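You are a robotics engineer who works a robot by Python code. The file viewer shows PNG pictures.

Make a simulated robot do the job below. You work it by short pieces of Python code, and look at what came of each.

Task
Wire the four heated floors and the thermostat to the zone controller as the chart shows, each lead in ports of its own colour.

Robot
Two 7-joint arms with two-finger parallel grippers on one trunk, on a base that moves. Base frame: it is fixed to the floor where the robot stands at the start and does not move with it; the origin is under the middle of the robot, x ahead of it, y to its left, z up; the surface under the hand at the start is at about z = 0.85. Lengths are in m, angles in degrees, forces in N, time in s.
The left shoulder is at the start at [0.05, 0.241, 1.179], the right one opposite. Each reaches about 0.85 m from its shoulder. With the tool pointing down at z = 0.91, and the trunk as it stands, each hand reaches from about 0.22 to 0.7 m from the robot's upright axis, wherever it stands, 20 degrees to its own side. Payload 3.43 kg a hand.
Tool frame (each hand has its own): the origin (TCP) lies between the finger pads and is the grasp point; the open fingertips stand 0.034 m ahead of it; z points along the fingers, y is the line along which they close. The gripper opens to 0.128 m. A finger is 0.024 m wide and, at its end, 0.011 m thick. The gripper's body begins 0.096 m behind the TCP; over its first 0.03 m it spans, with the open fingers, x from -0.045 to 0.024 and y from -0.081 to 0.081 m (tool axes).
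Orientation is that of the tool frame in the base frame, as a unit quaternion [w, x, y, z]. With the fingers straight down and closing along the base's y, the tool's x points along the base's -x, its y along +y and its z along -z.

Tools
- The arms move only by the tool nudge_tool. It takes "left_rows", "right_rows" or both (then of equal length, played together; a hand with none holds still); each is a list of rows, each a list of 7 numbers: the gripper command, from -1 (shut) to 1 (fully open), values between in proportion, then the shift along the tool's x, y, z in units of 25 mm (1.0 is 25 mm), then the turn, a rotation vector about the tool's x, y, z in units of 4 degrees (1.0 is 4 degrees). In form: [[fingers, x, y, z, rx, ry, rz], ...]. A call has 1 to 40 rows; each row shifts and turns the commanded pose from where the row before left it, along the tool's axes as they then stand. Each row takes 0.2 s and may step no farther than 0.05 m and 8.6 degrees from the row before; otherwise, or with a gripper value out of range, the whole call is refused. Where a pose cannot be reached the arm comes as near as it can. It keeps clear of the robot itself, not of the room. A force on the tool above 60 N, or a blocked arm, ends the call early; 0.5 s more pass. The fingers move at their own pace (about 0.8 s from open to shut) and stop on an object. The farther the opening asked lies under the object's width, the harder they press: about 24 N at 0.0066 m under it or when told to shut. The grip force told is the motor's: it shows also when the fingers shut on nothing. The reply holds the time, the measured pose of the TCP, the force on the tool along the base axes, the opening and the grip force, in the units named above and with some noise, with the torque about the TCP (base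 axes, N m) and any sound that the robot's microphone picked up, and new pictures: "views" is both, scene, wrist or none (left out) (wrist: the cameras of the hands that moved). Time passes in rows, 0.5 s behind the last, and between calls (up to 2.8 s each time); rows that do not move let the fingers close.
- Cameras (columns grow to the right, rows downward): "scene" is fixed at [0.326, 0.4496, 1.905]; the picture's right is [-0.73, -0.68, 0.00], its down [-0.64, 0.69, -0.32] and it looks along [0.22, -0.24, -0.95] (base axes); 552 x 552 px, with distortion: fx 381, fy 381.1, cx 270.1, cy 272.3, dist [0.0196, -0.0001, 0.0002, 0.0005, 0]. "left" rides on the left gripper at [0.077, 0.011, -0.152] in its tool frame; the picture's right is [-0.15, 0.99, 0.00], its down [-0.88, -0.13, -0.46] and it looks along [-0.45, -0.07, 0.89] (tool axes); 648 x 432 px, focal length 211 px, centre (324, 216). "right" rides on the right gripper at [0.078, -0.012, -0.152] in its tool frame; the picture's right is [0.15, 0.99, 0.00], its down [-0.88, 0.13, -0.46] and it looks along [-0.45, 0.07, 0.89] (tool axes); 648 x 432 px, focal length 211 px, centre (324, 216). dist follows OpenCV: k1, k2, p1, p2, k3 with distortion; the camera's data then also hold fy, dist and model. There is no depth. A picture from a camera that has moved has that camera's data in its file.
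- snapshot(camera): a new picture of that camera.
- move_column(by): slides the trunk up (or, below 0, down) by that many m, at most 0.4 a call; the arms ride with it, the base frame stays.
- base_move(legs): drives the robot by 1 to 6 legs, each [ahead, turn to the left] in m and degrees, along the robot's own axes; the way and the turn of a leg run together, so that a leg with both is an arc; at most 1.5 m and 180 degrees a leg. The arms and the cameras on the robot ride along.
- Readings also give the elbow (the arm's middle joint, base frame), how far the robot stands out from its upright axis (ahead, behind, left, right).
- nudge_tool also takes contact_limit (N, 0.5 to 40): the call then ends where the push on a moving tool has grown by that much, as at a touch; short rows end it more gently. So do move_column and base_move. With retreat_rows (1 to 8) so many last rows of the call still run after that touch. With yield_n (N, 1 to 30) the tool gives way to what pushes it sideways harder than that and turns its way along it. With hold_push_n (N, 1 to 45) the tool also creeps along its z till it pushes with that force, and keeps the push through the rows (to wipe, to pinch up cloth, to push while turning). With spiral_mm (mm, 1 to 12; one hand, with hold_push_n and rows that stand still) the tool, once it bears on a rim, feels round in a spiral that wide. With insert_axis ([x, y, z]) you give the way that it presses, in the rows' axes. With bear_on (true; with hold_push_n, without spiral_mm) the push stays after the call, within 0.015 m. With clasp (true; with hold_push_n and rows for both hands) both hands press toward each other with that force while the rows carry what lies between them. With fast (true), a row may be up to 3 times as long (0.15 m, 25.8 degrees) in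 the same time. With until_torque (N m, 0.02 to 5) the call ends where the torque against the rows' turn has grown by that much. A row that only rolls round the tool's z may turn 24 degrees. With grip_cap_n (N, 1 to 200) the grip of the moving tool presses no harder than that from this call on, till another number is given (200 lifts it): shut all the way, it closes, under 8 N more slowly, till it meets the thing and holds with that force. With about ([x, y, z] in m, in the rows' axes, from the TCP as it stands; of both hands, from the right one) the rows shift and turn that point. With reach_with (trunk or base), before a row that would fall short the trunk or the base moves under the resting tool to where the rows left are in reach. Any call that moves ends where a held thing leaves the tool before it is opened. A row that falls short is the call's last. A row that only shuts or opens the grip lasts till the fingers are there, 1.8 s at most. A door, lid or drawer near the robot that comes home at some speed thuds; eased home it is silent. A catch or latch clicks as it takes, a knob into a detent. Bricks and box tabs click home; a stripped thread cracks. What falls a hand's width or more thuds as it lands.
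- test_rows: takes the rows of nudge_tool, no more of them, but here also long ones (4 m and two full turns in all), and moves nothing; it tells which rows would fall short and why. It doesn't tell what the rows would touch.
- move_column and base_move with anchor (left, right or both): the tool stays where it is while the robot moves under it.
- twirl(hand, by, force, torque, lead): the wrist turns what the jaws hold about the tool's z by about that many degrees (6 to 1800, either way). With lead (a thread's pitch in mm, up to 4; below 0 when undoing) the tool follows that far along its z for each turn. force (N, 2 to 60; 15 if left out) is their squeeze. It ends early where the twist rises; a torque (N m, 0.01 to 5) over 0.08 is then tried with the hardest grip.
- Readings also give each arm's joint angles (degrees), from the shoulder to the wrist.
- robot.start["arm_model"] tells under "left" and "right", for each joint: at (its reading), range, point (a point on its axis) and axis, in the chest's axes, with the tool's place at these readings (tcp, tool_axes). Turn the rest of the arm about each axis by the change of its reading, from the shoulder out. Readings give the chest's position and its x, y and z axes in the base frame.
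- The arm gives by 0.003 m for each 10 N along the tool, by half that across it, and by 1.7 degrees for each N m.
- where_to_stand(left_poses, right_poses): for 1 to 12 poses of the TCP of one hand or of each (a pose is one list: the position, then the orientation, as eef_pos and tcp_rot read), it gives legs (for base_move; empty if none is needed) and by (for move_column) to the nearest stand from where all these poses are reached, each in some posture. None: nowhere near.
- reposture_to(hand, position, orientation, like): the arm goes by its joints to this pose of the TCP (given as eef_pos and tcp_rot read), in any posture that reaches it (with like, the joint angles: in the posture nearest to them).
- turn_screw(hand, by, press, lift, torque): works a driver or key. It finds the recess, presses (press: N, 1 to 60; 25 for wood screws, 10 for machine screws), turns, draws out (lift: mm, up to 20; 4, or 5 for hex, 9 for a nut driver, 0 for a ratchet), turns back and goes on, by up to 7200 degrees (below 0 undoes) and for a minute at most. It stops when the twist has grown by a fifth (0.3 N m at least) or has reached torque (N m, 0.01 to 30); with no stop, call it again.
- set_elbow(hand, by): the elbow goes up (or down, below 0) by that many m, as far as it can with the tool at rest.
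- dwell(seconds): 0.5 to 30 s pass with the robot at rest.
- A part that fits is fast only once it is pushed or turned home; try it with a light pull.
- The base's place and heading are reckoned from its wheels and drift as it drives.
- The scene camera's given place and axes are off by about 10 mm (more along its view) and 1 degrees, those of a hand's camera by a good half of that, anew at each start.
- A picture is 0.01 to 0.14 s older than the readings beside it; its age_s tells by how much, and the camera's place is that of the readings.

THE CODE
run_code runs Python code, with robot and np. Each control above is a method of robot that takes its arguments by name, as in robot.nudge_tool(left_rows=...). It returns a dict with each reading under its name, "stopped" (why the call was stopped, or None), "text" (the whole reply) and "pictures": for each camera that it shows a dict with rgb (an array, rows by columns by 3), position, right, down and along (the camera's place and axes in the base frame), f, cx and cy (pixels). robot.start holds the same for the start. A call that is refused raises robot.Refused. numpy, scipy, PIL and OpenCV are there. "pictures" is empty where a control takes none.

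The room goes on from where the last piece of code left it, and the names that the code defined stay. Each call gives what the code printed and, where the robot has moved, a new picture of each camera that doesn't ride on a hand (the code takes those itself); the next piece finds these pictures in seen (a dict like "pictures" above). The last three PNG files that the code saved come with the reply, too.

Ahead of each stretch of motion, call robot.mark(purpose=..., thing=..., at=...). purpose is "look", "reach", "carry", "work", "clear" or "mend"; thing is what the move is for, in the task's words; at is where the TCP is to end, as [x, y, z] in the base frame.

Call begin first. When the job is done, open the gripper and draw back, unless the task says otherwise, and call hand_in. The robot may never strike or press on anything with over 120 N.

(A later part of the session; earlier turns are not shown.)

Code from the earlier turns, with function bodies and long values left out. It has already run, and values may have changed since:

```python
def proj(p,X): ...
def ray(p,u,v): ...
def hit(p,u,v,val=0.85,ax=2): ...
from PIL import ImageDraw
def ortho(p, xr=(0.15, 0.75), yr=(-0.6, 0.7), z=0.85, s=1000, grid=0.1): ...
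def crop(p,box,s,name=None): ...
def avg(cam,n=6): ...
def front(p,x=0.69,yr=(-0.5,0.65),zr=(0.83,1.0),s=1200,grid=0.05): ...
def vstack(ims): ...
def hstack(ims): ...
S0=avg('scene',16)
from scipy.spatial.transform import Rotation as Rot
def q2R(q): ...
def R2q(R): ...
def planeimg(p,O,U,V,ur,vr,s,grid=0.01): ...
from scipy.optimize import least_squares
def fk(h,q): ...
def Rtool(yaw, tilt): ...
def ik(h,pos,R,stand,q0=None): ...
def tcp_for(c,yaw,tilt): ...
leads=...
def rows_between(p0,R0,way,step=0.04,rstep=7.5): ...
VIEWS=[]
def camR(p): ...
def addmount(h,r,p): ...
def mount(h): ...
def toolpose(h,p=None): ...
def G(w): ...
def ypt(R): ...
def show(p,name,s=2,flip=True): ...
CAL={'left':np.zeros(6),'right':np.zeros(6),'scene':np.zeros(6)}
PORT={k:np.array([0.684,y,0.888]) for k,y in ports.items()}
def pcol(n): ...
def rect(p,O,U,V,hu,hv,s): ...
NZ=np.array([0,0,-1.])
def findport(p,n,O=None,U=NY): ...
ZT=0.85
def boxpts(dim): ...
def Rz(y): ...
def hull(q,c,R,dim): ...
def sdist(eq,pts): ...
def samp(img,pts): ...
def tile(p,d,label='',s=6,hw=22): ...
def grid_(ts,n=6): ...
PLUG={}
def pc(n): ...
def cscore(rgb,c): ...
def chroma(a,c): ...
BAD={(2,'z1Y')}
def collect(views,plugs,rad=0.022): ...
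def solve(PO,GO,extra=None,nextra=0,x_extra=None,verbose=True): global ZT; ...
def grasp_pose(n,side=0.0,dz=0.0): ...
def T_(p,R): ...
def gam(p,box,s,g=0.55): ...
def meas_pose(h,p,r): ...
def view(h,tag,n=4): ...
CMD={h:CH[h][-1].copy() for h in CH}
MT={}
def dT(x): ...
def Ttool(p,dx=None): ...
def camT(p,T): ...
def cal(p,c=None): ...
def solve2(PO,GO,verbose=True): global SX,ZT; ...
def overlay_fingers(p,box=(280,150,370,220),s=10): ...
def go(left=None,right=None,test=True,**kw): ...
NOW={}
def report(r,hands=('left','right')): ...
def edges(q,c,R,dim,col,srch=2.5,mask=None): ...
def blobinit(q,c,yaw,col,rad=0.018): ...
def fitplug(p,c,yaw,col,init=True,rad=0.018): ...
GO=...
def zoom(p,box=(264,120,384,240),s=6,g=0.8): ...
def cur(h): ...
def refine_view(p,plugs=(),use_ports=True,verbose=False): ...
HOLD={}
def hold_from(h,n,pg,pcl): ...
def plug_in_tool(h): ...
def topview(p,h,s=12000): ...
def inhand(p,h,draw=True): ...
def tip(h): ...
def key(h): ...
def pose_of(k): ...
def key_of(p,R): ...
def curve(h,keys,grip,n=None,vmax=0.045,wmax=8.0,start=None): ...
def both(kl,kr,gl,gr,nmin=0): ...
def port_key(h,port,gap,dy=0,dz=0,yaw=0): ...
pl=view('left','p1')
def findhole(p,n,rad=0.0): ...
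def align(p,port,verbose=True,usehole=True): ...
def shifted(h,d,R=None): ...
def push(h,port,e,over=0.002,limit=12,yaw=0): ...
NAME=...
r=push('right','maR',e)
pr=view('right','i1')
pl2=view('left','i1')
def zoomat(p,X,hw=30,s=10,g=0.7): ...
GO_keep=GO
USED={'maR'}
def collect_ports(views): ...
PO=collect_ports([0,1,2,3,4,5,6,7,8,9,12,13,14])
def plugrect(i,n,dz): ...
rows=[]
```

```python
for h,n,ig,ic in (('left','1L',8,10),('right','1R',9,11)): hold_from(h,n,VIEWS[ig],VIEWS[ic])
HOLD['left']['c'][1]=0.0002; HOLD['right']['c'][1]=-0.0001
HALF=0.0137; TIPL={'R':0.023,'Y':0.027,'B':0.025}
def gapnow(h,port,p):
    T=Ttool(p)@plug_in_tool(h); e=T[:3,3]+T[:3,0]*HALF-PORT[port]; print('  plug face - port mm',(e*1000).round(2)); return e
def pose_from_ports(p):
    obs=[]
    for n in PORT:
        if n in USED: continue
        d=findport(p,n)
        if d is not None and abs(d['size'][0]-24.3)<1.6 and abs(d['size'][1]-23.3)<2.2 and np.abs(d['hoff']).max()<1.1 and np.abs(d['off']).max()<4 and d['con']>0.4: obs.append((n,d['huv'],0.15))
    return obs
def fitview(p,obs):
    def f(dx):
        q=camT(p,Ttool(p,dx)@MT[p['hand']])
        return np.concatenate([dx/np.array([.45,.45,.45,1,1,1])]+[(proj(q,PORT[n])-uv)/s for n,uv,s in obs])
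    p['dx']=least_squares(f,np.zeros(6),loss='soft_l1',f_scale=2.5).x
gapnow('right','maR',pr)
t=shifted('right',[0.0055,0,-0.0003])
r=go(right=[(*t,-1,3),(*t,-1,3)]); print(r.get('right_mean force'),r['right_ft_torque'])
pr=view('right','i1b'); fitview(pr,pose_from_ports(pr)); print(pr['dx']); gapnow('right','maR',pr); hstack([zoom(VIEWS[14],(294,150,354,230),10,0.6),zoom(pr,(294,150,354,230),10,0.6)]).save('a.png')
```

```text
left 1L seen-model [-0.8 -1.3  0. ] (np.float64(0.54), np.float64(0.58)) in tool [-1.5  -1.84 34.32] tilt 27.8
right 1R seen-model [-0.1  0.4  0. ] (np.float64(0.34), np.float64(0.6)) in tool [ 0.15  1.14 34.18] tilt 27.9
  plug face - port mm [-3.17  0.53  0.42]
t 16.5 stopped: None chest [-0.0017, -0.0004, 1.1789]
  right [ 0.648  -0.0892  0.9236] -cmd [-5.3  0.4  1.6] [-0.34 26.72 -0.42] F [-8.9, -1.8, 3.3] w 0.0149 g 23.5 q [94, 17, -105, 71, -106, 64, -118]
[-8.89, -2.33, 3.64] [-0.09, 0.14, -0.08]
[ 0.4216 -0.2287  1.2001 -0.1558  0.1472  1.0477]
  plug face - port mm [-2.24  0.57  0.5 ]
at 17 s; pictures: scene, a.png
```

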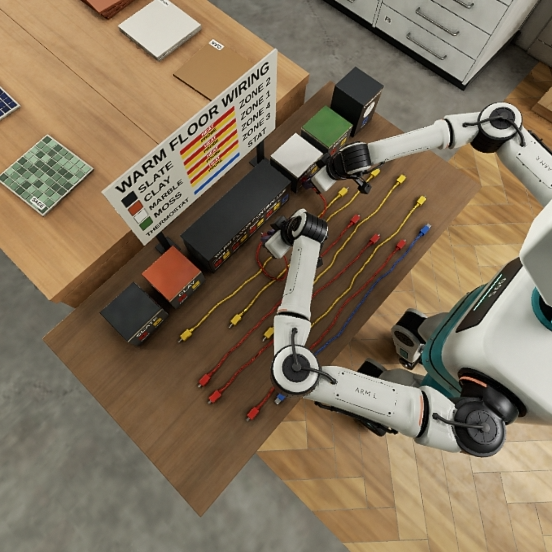

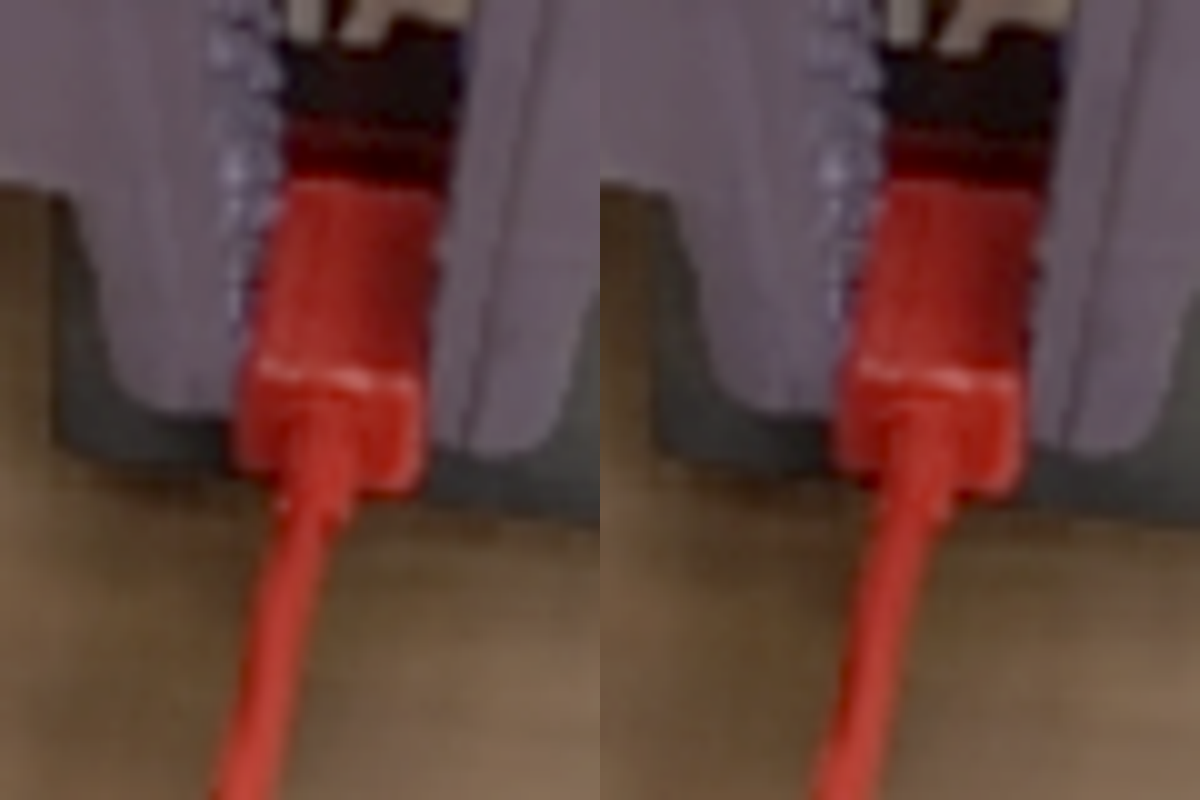

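```python
def axis(h,yaw=0): return [float(v) for v in CMD[h][:3,:3].T@Rz(yaw)[:,0]]
t=cur('right')
r=go(right=[(*t,-1,6)],hold_push_n=20,insert_axis=axis('right')); print(r.get('right_mean force'),r['right_ft_torque'])
pr=view('right','i1c'); fitview(pr,pose_from_ports(pr)); print(pr['dx']); gapnow('right','maR',pr); hstack([zoom(VIEWS[-2],(294,150,354,230),10,0.6),zoom(pr,(294,150,354,230),10,0.6)]).save('a.png')
d=findport(pr,'maY'); print(d['off'])
```

```text
t 17.9 stopped: None chest [-0.0026, 0.0003, 1.1792]
  >> heard: snap
  right [ 0.6509 -0.0899  0.9234] -cmd [-2.3 -0.3  1.4] [-0.33 26.01 -0.5 ] F [-19.6, -4.4, 5.2] w 0.0149 g 24.5 q [93, 16, -105, 69, -105, 64, -120]
[-15.91, -3.05, 4.69] [-0.12, 0.42, -0.08]
[0.8724 0.3995 0.5118 0.0904 0.1689 0.1187]
  plug face - port mm [-0.39  0.45  0.36]
[-0.0355 -0.2312]
at 18 s; pictures: scene, a.png
```

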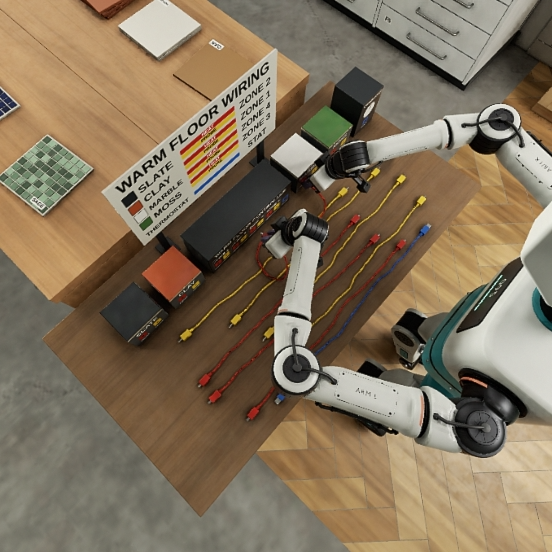

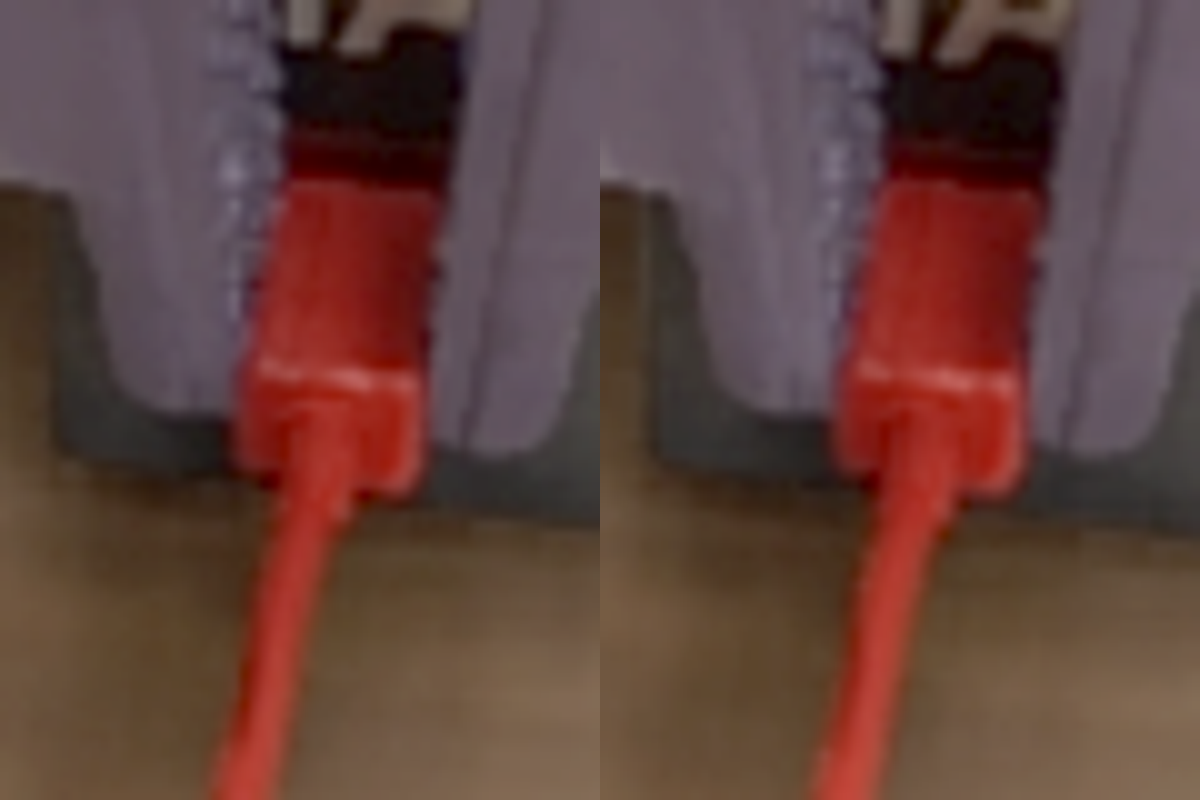

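```python
CMD['right'][:3,:3]=Rtool(0,27.9)
robot.mark(purpose='work',thing='light pull on the plug in MARBLE HEAT',at=[0.649,-0.09,0.922])
t=shifted('right',[-0.0075,0,0])
r=go(right=[(*t,-1,3),(*t,-1,3)]); print(r.get('right_mean force'),r['right_ft_torque'])
pr=view('right','i1d'); fitview(pr,pose_from_ports(pr)); gapnow('right','maR',pr)
```

```text
t 19.2 stopped: None chest [0.0, -0.0015, 1.179]
  right [ 0.6502 -0.0901  0.9228] -cmd [ 6.7 -0.2 -0.6] [-0.41 26.9  -0.4 ] F [-5.4, -1.2, 2.6] w 0.0149 g 23.7 q [94, 17, -105, 71, -106, 64, -118]
[-5.18, -1.8, 2.28] [-0.07, 0.08, -0.03]
  plug face - port mm [-0.4   0.42  0.29]
at 19 s; pictures: scene
```

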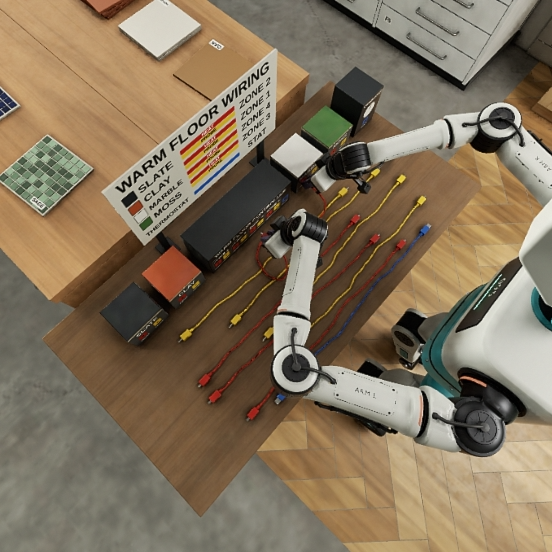

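```python
t=shifted('right',[-0.0045,0,0])
r=go(right=[(*t,-1,2),(*t,-1,3)]); print(r.get('right_mean force'),r['right_ft_torque'])
pr=view('right','i1e'); fitview(pr,pose_from_ports(pr)); gapnow('right','maR',pr)
```

```text
t 20.3 stopped: None chest [0.0011, 0.0007, 1.1787]
  right [ 0.649  -0.0906  0.9224] -cmd [10.1 -0.7 -1. ] [-0.38 27.38 -0.28] F [3.1, -0.1, -0.5] w 0.0149 g 24.2 q [94, 17, -105, 72, -107, 63, -117]
[3.37, -0.74, -0.76] [-0.05, -0.1, -0.02]
  plug face - port mm [-0.41  0.39  0.23]
at 20 s; pictures: scene
```

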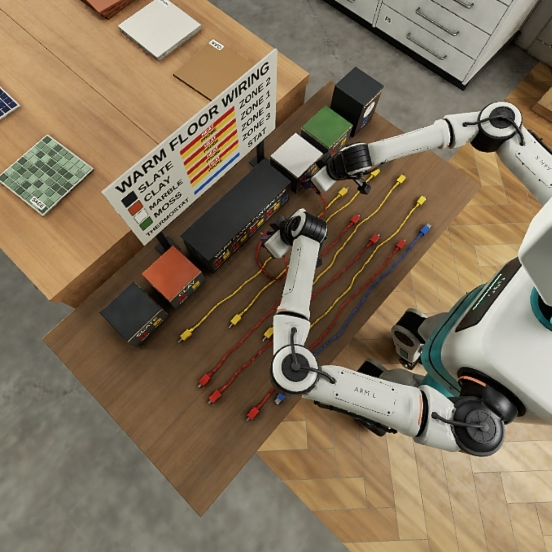

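```python
CMD['right'][:3,3]=NOW['right'][:3,3]+[-0.0015,0.0005,-0.0005]
def leave(h,w=0.021,up=0.04):
    p,R=cur(h); return [(p,R,G(w),1),(p-R[:,2]*up*0.4,R,G(w),1),(p-R[:,2]*up,R,G(w),1)]
def hold_rows(h,n,g=-1): return [(*cur(h),g,1)]*n
robot.mark(purpose='clear',thing='plug in MARBLE HEAT',at=[0.59,-0.16,0.98])
lv=leave('right'); rr=lv+curve('right',[[0.60,-0.16,0.945,-10]],G(0.028),n=4,start=key_of(*lv[-1][:2]))
go(right=rr)
kl=port_key('left','z4R',0.012)
robot.mark(purpose='carry',thing='red plug to ZONE 4 HEAT',at=pose_of(kl)[0].round(3).tolist())
go(left=curve('left',[kl+[-0.008,0.012,0.008,0,0],kl],-1,n=5))
def align(p,port,verbose=True,usehole=True,yaw=0):
    h=p['hand']; obs=[o for o in pose_from_ports(p) if o[0]!=port]
    fitview(p,obs); uv,off,im=findhole(p,port)
    if usehole and np.abs(off).max()<0.0012: fitview(p,obs+[(port,uv,0.12)])
    T=Ttool(p)@plug_in_tool(h); col=HOLD[h]['col']; tipw=T[:3,3]+T[:3,0]*TIPL[col]
    e=tipw-PORT[port]; ang=Rot.from_matrix(T[:3,:3]).as_euler('zyx',degrees=True)
    if verbose: print(h,port,'seen',[o[0] for o in obs],'hole off',(off*1000).round(2),'dx',p['dx'].round(2),'\n  pin-hole mm',(e*1000).round(2),'yaw,pitch,roll',ang.round(2))
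    q=cal(p); box=(294,150,354,225); s=10; I=zoom(p,box,s,0.7).rotate(180); D=ImageDraw.Draw(I); U=lambda X:tuple((proj(q,X)-np.array(box[:2])+.5)*s)
    dim=np.array([2*HALF,0.016,0.013]); D.polygon([U(T[:3,3]+T[:3,:3]@(np.array(v)*dim/2)) for v in((1,1,1),(1,-1,1),(-1,-1,1),(-1,1,1))],outline='cyan')
    D.line([U(T[:3,3]+T[:3,:3]@(np.array(v)*dim/2)) for v in((-1,1,1),(-1,1,-1),(-1,-1,-1),(-1,-1,1))],fill='cyan')
    D.line([U(T[:3,3]-T[:3,0]*HALF),U(T[:3,3]-T[:3,0]*(HALF+0.011))],fill='cyan')
    r0={'R':.00275,'Y':.00175,'B':.00225}[col]
    sh=[(r0*np.cos(a),r0*np.sin(a)) for a in np.arange(0,6.28,.3)] if col!='B' else [(.006,r0),(-.006,r0),(-.006,-r0),(.006,-r0)]
    D.polygon([U(tipw+a*T[:3,1]+b*T[:3,2]) for a,b in sh],outline='lime')
    D.polygon([U(PORT[port]+a*Rz(yaw)[:,1]+b*NZ) for a,b in sh],outline='yellow')
    return e,ang,I.rotate(180)
pl=view('left','p1b'); e,ang,I=align(pl,'z4R'); hstack([I,zoom(pl)]).save('a.png'); show(pl,'b.png'); pr=view('right','r1'); show(pr,'c.png')
```

```text
t 22.4 stopped: None chest [0.0008, 0.0008, 1.1787]
  right [ 0.5851 -0.1563  0.9753] -cmd [0.8 1.  0.3] [-10.35  27.57  -0.23] F [0.6, -0.2, -0.9] w 0.028 g 0.0 q [102, 32, -105, 95, -108, 74, -102]
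t 23.9 stopped: None chest [0.0006, 0.0009, 1.1787]
  left [0.6259 0.0622 0.9215] -cmd [-1.1 -0.3  0.9] [ 0.07 27.57 -0.14] F [0.0, -0.3, 0.9] w 0.0151 g 23.8 q [88, 17, -96, 77, -116, 71, -114]
left z4R seen ['clY', 'z1R', 'z1Y', 'z2R', 'z2Y', 'z3R', 'stat', 'maY', 'moR'] hole off [ 0.    0.39 -0.09] dx [-0.67 -0.74  0.89 -0.34 -0.03 -0.17] 
  pin-hole mm [-11.86  -1.01   0.21] yaw,pitch,roll [ 0.08  0.23 -0.13]
at 24 s; pictures: scene, a.png, b.png, c.png
```

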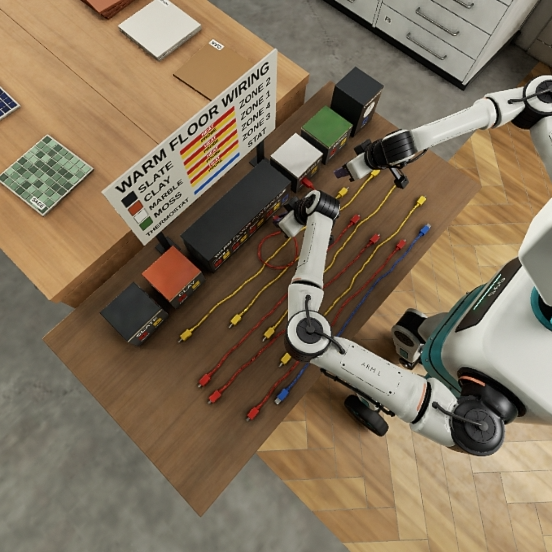

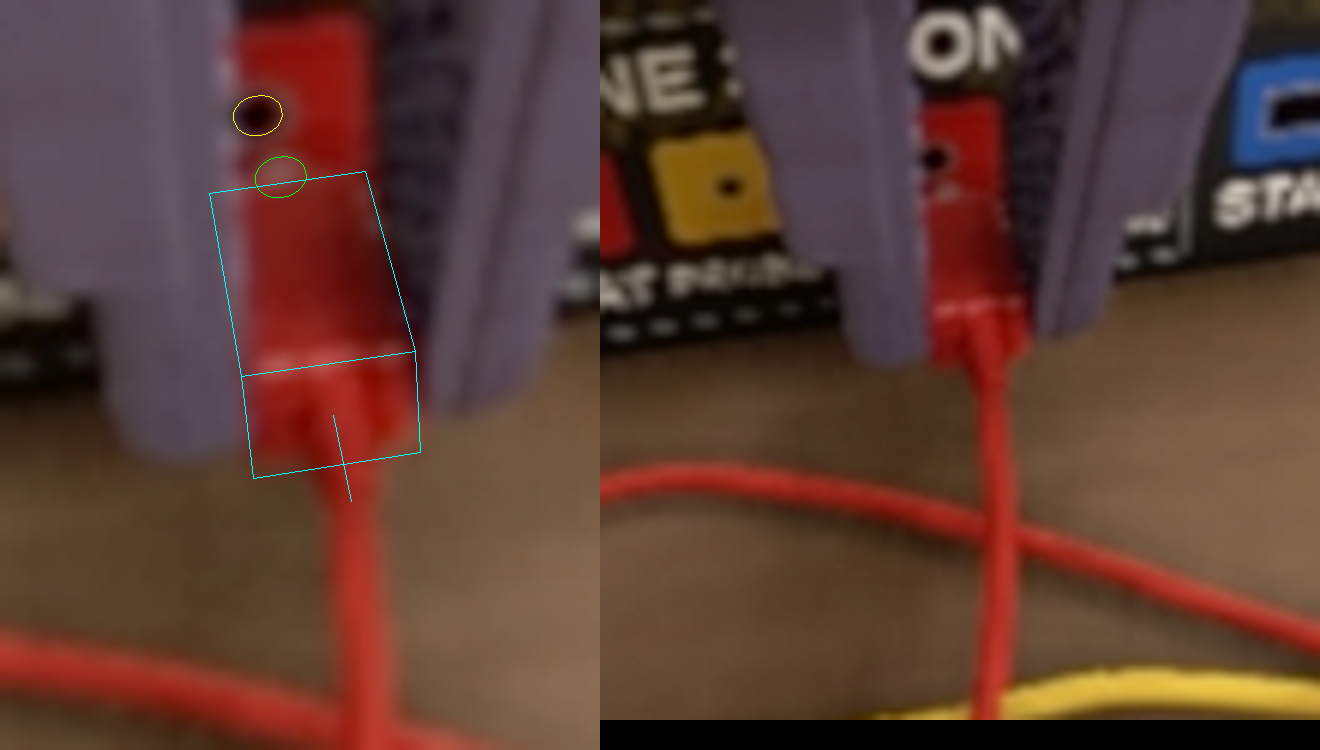

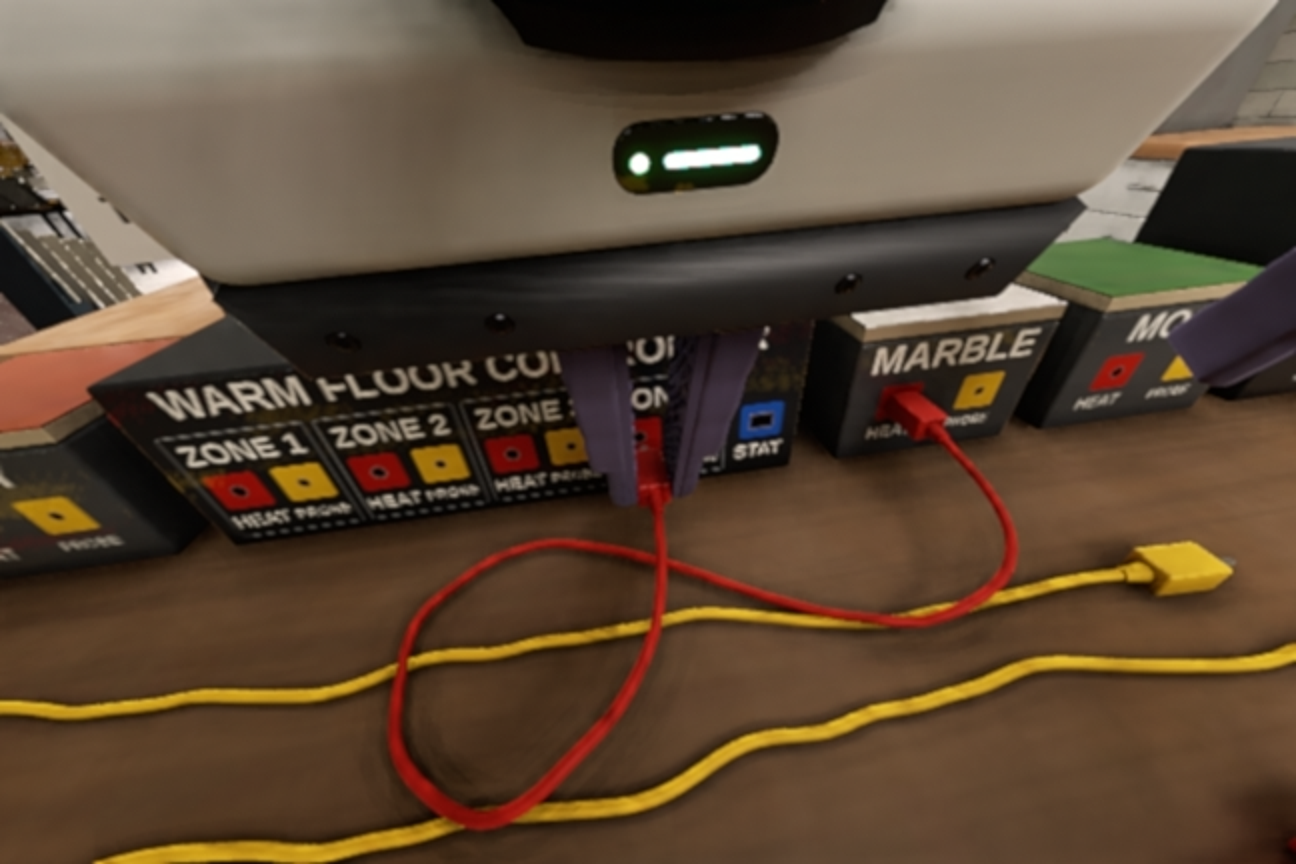

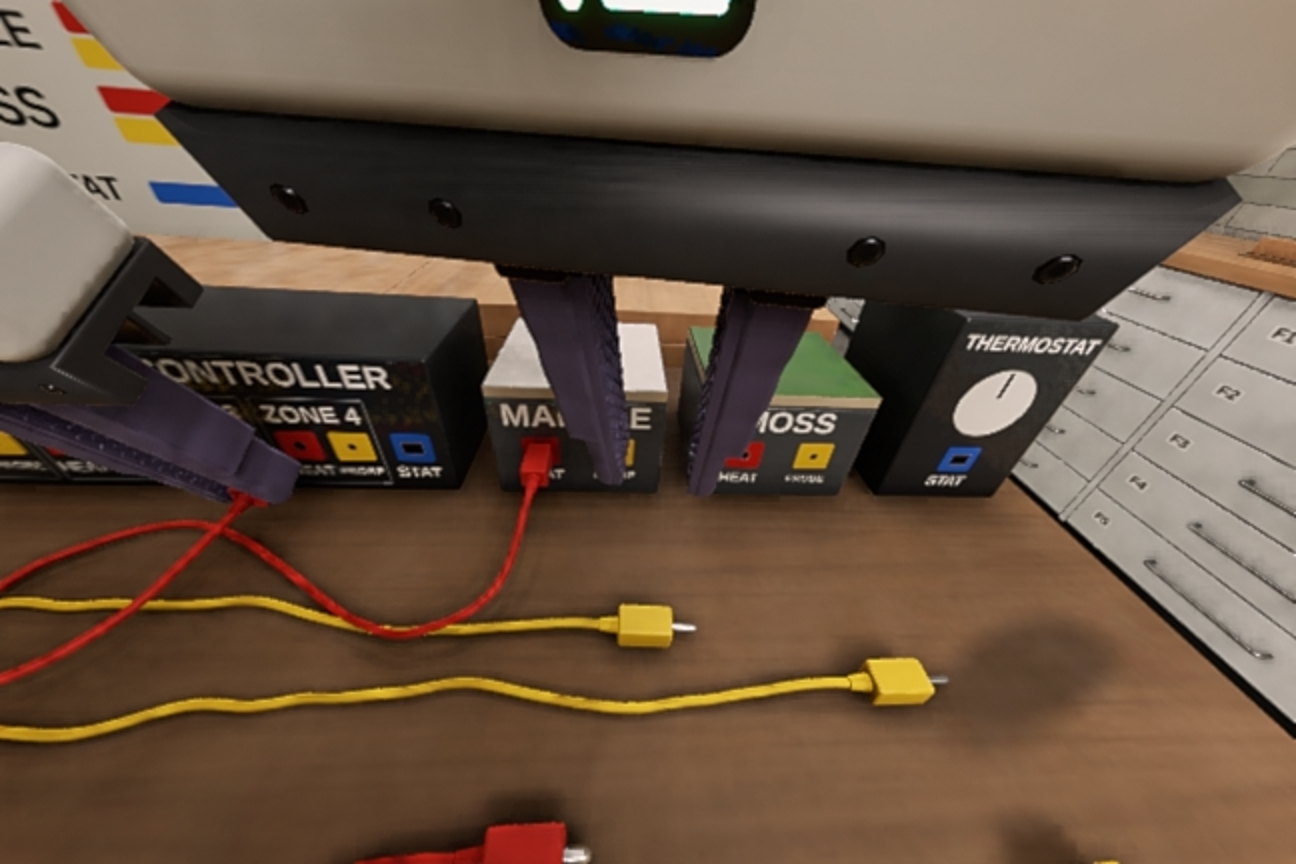

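```python
def press(h,port,e,over=0.009,limit=27,yaw=0):
    col=HOLD[h]['col']; p,R=cur(h); F=Rz(yaw); el=F.T@e; L=TIPL[col]-HALF
    p1=p+F@np.array([-el[0]-0.0025,-el[1],-el[2]]); home=p1+F[:,0]*(0.0025+L); p2=home+F[:,0]*over
    robot.mark(purpose='work',thing=f"press the plug home in {NAME[port]}",at=home.round(3).tolist())
    n=int(np.ceil((0.0025+L+over)/0.004))
    r=go(**{h:[(p1,R,-1,2),(p2,R,-1,n),(p2,R,-1,1)]},contact_limit=limit)
    if r['stopped']: CMD[h][:3,:3]=R
    HOLD[h]['home']=home; return r
def check_gap(h,port,tag='i'):
    p=view(h,tag,2); fitview(p,[o for o in pose_from_ports(p) if o[0]!=port]); return gapnow(h,port,p),p
def pull(h,port,r,yaw=0,want=3.2):
    F=Rz(yaw); p,R=cur(h); f=-np.array(r[h+'_force'])@F[:,0]; home=HOLD[h]['home']
    k=np.clip(((p-home)@F[:,0])/max(f,1),0.0003,0.0006)
    t=p-F[:,0]*(f+want)*k
    robot.mark(purpose='work',thing=f"light pull on the plug in {NAME[port]}",at=home.round(3).tolist())
    r=go(**{h:[(t,R,-1,3),(t,R,-1,3)]}); print('  k',round(k*1000,2),'mean force',r.get(h+'_mean force')); return r
def plug_in(h,port,e,yaw=0,over=0.009):
    r=press(h,port,e,yaw=yaw,over=over); g0,_=check_gap(h,port)
    if r['stopped'] or 'snap' not in r['text']: print('NO SNAP or stopped: look first'); return False
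    r=pull(h,port,r,yaw); g1,p=check_gap(h,port); USED.add(port)
    return abs((g1-g0)@Rz(yaw)[:,0])<0.0007
HOLD['left']['c']+=plug_in_tool('left')[:3,0]*0.001; HOLD['left']['c'][1]=0.0005
e,ang,I=align(pl,'z4R')
ok=plug_in('left','z4R',e); print(ok); zoom(VIEWS[-1]).save('a.png')
```

```text
left z4R seen ['clY', 'z1R', 'z1Y', 'z2R', 'z2Y', 'z3R', 'stat', 'maY', 'moR'] hole off [ 0.    0.39 -0.09] dx [-0.67 -0.74  0.89 -0.33 -0.03 -0.17] 
  pin-hole mm [-10.86  -0.71   0.21] yaw,pitch,roll [ 0.08  0.23 -0.13]
t 25.9 stopped: None chest [-0.0033, 0.0001, 1.1775]
  >> heard: snap
  left [0.6487 0.0635 0.9217] -cmd [-7.4  0.3  1.2] [ 0.13 26.22  0.1 ] F [-18.5, 2.9, 1.9] w 0.0151 g 23.9 q [87, 13, -95, 68, -113, 70, -120]
  plug face - port mm [ 0.74 -0.01 -0.59]
t 27.2 stopped: None chest [-0.0004, 0.0013, 1.179]
  left [0.6479 0.0624 0.9209] -cmd [ 2.3 -0.8  0.4] [ 0.05 27.45 -0.11] F [2.3, -0.1, -3.0] w 0.0151 g 23.8 q [88, 14, -95, 70, -114, 69, -118]
  k 0.49 mean force [1.37, 0.59, -2.42]
  plug face - port mm [ 0.75  0.06 -0.68]
True
at 27 s; pictures: scene, a.png
```

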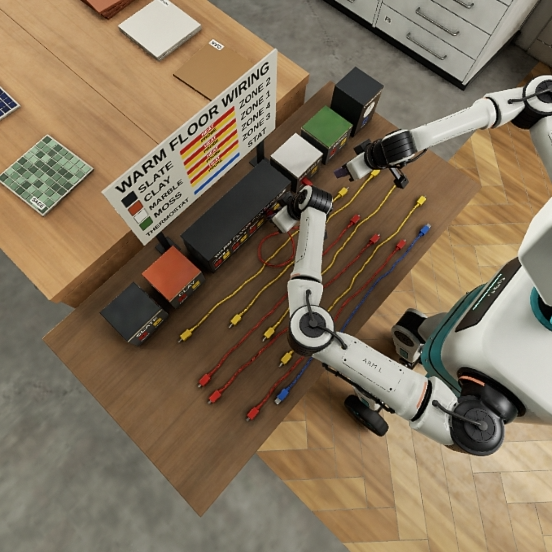

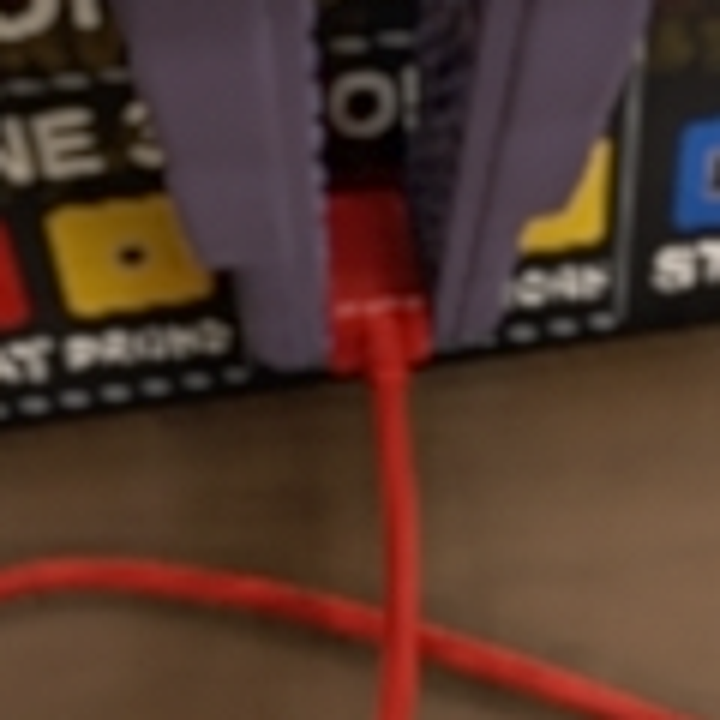

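```python
# scene camera: correct its pose from the plugs as first seen
obs=[]
for n in PLUG:
    d=fitplug(S0,pc(n)+[0.007,0.003,0],PLUG[n]['yaw'],PLUG[n]['col'],rad=0.015)
    if d is not None and d['cov']>0.4: obs.append((n,proj(cal(S0),d['c'])))
s=least_squares(lambda c:np.r_[np.concatenate([(proj(cal(S0,c/1000),pc(n))-uv)/0.3 for n,uv in obs]),c[:3]/12,c[3:]/17],np.zeros(6),loss='soft_l1'); CAL['scene']=s.x/1000; print(len(obs),s.x,np.std(s.fun[:-6])*0.3)
def scene(n=3):
    p=avg('scene',n); p['hand']='scene'; return p
SREF={}
for n in PLUG:
    d=fitplug(S0,pc(n),PLUG[n]['yaw'],PLUG[n]['col'],rad=0.006)
    if d is not None: SREF[n]=(d['c'][:2]-PLUG[n]['xy'],d['yaw']-PLUG[n]['yaw'])
DONE={1}
def survey(names=None,views=(),S=None,rad=0.012):
    S=S or scene(); out={}
    for n in names or [n for n in PLUG if int(n[0]) not in DONE]:
        line=n
        for p in [S]+list(views):
            d=fitplug(p,pc(n),PLUG[n]['yaw'],PLUG[n]['col'],rad=rad)
            if d is None or d['cov']<0.35: line+=f" | {p['hand']} -"; continue
            o=d['c'][:2]-PLUG[n]['xy']; y=d['yaw']-PLUG[n]['yaw']
            if p is S and n in SREF: o=o-SREF[n][0]; y-=SREF[n][1]
            line+=f" | {p['hand']} {(o*1000).round(1)} {y:.0f}deg rms {d['rms']:.2f} cov {d['cov']:.2f}"; out[n,p['hand']]=d
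        print(line)
    return S,out
pr=view('right','r1b'); fitview(pr,pose_from_ports(pr))
S,o=survey(['2L','2R','3L','3R'],[pr])
def top(S,name='c.png'): ortho(cal(S),(0.27,0.72),(-0.45,0.6),z=0.857,s=1400).save(name)
top(S)
```

```text
18 [ 2.5819  5.0131 12.0163 -0.5773  4.9115  1.1316] 0.35642422311194727
2L | scene [ 0.1 -0.2] -0deg rms 0.18 cov 0.71 | right -
2R | scene [-0.2  0.5] -0deg rms 0.24 cov 0.63 | right [-0.3 -0.7] -0deg rms 0.30 cov 0.69
3L | scene [ 0.1 -0.1] -0deg rms 0.17 cov 0.67 | right -
3R | scene [-0.3  2.1] -2deg rms 0.41 cov 0.64 | right [-0.2  0.4] 3deg rms 0.24 cov 0.71
at 27 s; pictures: c.png
```

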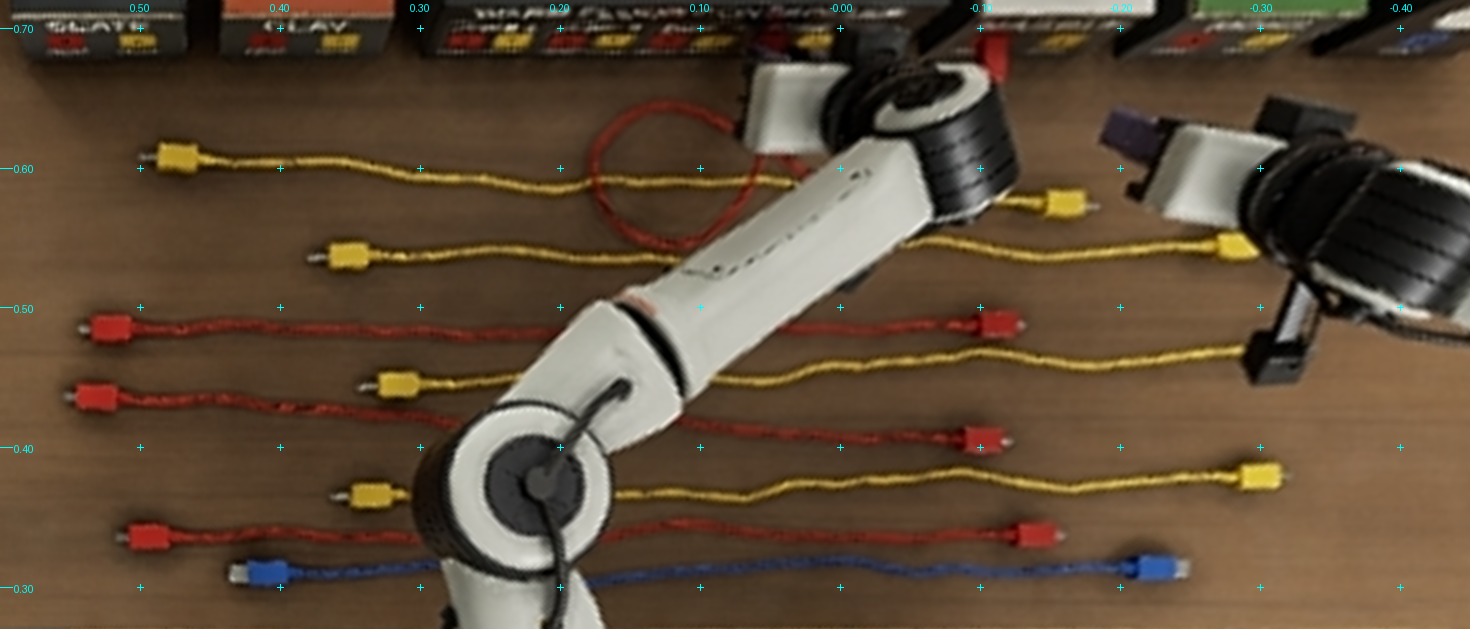

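```python
TIPH=0.8585-ZT
def grasp_key(n,side=0.0,dz=0.0): return key_of(*grasp_pose(n,side,dz))
def clear(h,port,w=0.021,up=0.045):
    lv=leave(h,w,up); robot.mark(purpose='clear',thing=f'plug in {NAME[port]}',at=lv[-1][0].round(3).tolist()); return go(**{h:lv})
def reach_keys(h,n,side=0.0,via=()):
    g=grasp_key(n,side); return list(via)+[g+[0,0,0.06,0,0]-0.012*np.r_[Rz(g[3])[:,0],0,0],g+[0,0,0.022,0,0]],g
def finish(w,g,grip): return w+[(*pose_of(g+[0,0,0.008,0,0]),grip,1),(*pose_of(g),grip,1)]
COLN={'R':'red','Y':'yellow','B':'blue'}
def reach(k,hands=('left','right'),side={},w={},via={},tag=None):
    KS={};GK={};GR={}
    for h in hands:
        n=f'{k}{h[0].upper()}'; KS[h],GK[h]=reach_keys(h,n,side.get(h,0),via.get(h,())); GR[h]=G(w.get(h,0.028))
    n=max(len(curve(h,KS[h],GR[h])) for h in hands)
    robot.mark(purpose='reach',thing=f"{COLN[leads[k][0]]} lead's "+('plugs' if len(hands)>1 else hands[0]+' plug'),at=pose_of(GK[hands[0]])[0].round(3).tolist())
    go(**{h:finish(curve(h,KS[h],GR[h],n),GK[h],GR[h]) for h in hands})
    ims=[]
    for h in hands:
        p=view(h,f'g{k}'); fitview(p,pose_from_ports(p)); GV[h]=p; d=hold_from(h,f'{k}{h[0].upper()}',p,None); ims.append(zoom(p,s=5))
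    hstack(ims).save('a.png')
GV={}
clear('left','z4R')
PLUG['2L']['yaw']=88
reach(2,via={'left':[[0.61,0.26,0.955,42]],'right':[[0.585,-0.158,0.945,-42]]})
```

```text
t 28.7 stopped: None chest [-0.0008, 0.0012, 1.179]
  left [0.626  0.0631 0.9624] -cmd [ 1.4 -0.1  2.1] [ 0.03 27.61 -0.19] F [0.3, 0.2, 0.4] w 0.0209 g 0.1 q [92, 17, -94, 78, -113, 74, -115]
t 33.4 stopped: None chest [-0.0009, 0.0012, 1.179]
  left [0.6057 0.4569 0.8894] -cmd [0.  0.3 0.9] [87.81 27.59  0.12] F [0.7, 0.2, 0.6] w 0.0282 g 0.1 q [84, 36, -96, 51, -114, 87, -74]
  right [ 0.5745 -0.1385  0.8891] -cmd [-0.1  2.   0.6] [-92.87  28.34  -0.92] F [0.8, -0.8, 0.1] w 0.028 g 0.2 q [88, -1, -106, 45, -98, 99, -42]
left 2L seen-model [ 0.4 -2.7  0. ] (np.float64(0.54), np.float64(0.67)) in tool [-0.14 -1.48 32.97] tilt 27.62
right 2R seen-model [0.2 0.7 0. ] (np.float64(0.3), np.float64(0.59)) in tool [-1.91  0.89 34.97] tilt 28.35
at 33 s; pictures: scene, a.png
```

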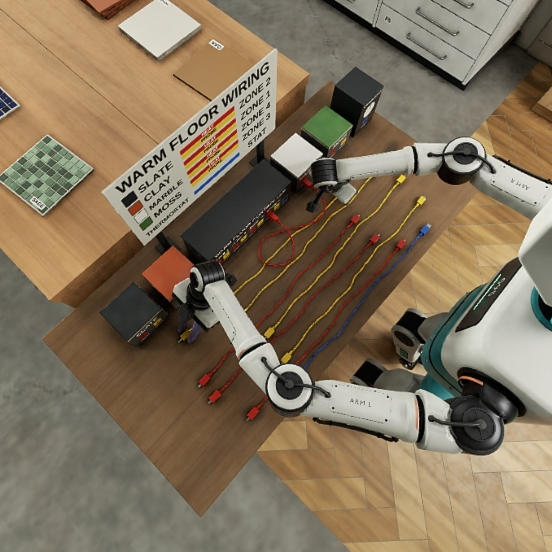

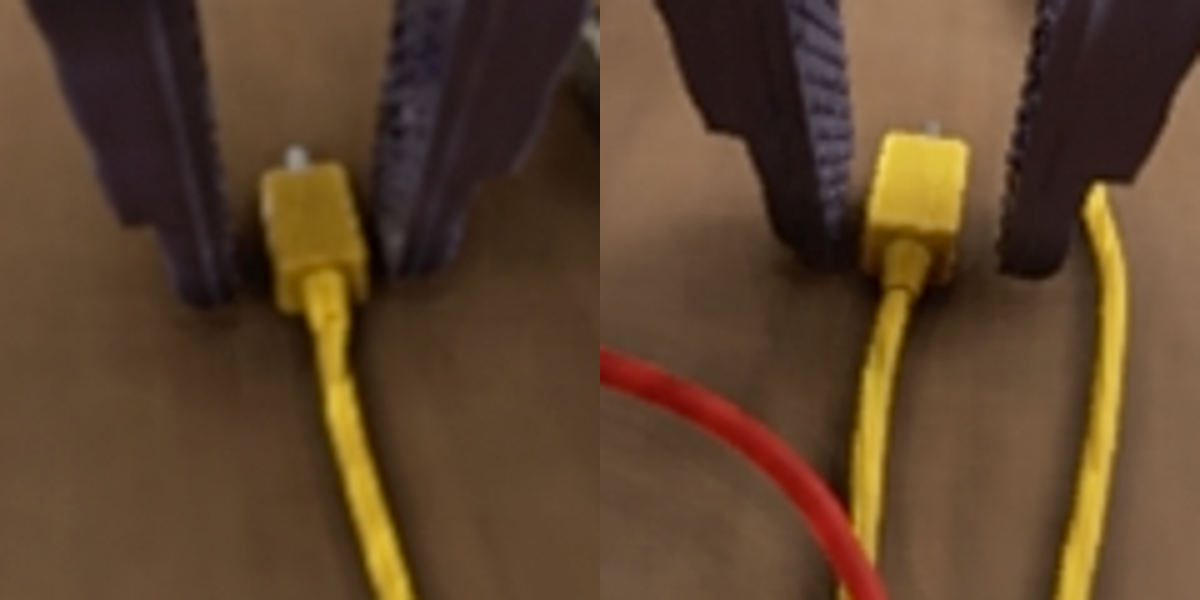

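```python
CY={'left':0.0005,'right':-0.0003}; CZ={'left':0.0003,'right':-0.0002}
def sync(h,T,a=0.7):
    C=CMD[h]; d=Rot.from_matrix(C[:3,:3].T@T[:3,:3]).as_rotvec()
    CMD[h]=T_(C[:3,3]+a*(T[:3,3]-C[:3,3]),C[:3,:3]@Rot.from_rotvec(a*d).as_matrix())
def grip(hands=('left','right')):
    r=go(**{h:[(*cur(h),-1,1)] for h in hands}); ims=[]
    for h in hands:
        p=view(h,'c',2); fitview(p,pose_from_ports(p)); Tg,Tc=Ttool(GV[h]),Ttool(p); dz=(Tc[2,3]-Tg[2,3])/2
        H=HOLD[h]; F=plug_in_tool(h)[:3,:3]; H['c']=H['c']+F[:,2]*(CZ[h]-dz); H['c'][1]=CY[h]
        T=Tg.copy(); T[:3,3]=(Tg[:3,3]+Tc[:3,3])/2; sync(h,T); ims.append(zoom(p,s=5)); H['pic']=p
        assert 0.0135<r[h+'_gripper_width']<0.0165
    hstack(ims).save('a.png')
grip()
kl=port_key('left','z4Y',0.012); kr=port_key('right','maY',0.022,dy=-0.05,dz=0.012)
robot.mark(purpose='carry',thing='yellow lead to ZONE 4 PROBE and MARBLE PROBE',at=pose_of(kl)[0].round(3).tolist())
w=both([[0.598,0.465,0.90,80],[0.55,0.32,0.95,38],[0.575,0.12,0.955,5],kl+[-0.014,0.004,0.03,0,0],kl],[[0.574,-0.159,0.885,-90],[0.585,-0.175,0.905,-45],kr],-1,-1); print(len(w['left']))
go(**w)
pl=view('left','p2'); e,ang,I=align(pl,'z4Y'); hstack([I,zoom(pl)]).save('a.png'); show(pl,'b.png')
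```

```text
t 34.1 stopped: None chest [-0.0009, 0.0012, 1.179]
  left [0.6041 0.4559 0.8886] -cmd [-1.6 -0.8  0.1] [88.3  27.64  0.18] F [-0.1, -0.3, -0.5] w 0.0152 g 24.3 q [84, 36, -96, 51, -114, 87, -73]
  right [ 0.575  -0.1379  0.889 ] -cmd [0.4 2.6 0.4] [-93.09  28.26  -0.8 ] F [-0.6, -0.5, 0.1] w 0.015 g 24.0 q [88, -1, -106, 44, -98, 99, -42]
18
t 38.2 stopped: None chest [0.0002, 0.0008, 1.1835]
  left [0.6284 0.0301 0.918 ] -cmd [ 2.9 -0.1 -1.9] [ 0.28 27.7   0.02] F [0.2, -0.2, -0.9] w 0.0152 g 24.1 q [86, 11, -95, 72, -117, 71, -113]
  right [ 0.6136 -0.191   0.9339] -cmd [ 0.9 -0.8  0.9] [-0.1  28.25 -0.04] F [0.3, 0.5, 0.1] w 0.015 g 23.3 q [98, 37, -109, 91, -110, 61, -118]
left z4Y seen ['z1R', 'z1Y', 'z2R', 'z2Y', 'z3R', 'z3Y', 'maY'] hole off [0.   0.35 0.06] dx [ 0.03 -0.58  0.67 -0.09  0.1  -0.61] 
  pin-hole mm [-7.97 -0.41 -2.45] yaw,pitch,roll [ 0.31 -0.07  0.01]
at 38 s; pictures: scene, a.png, b.png
```

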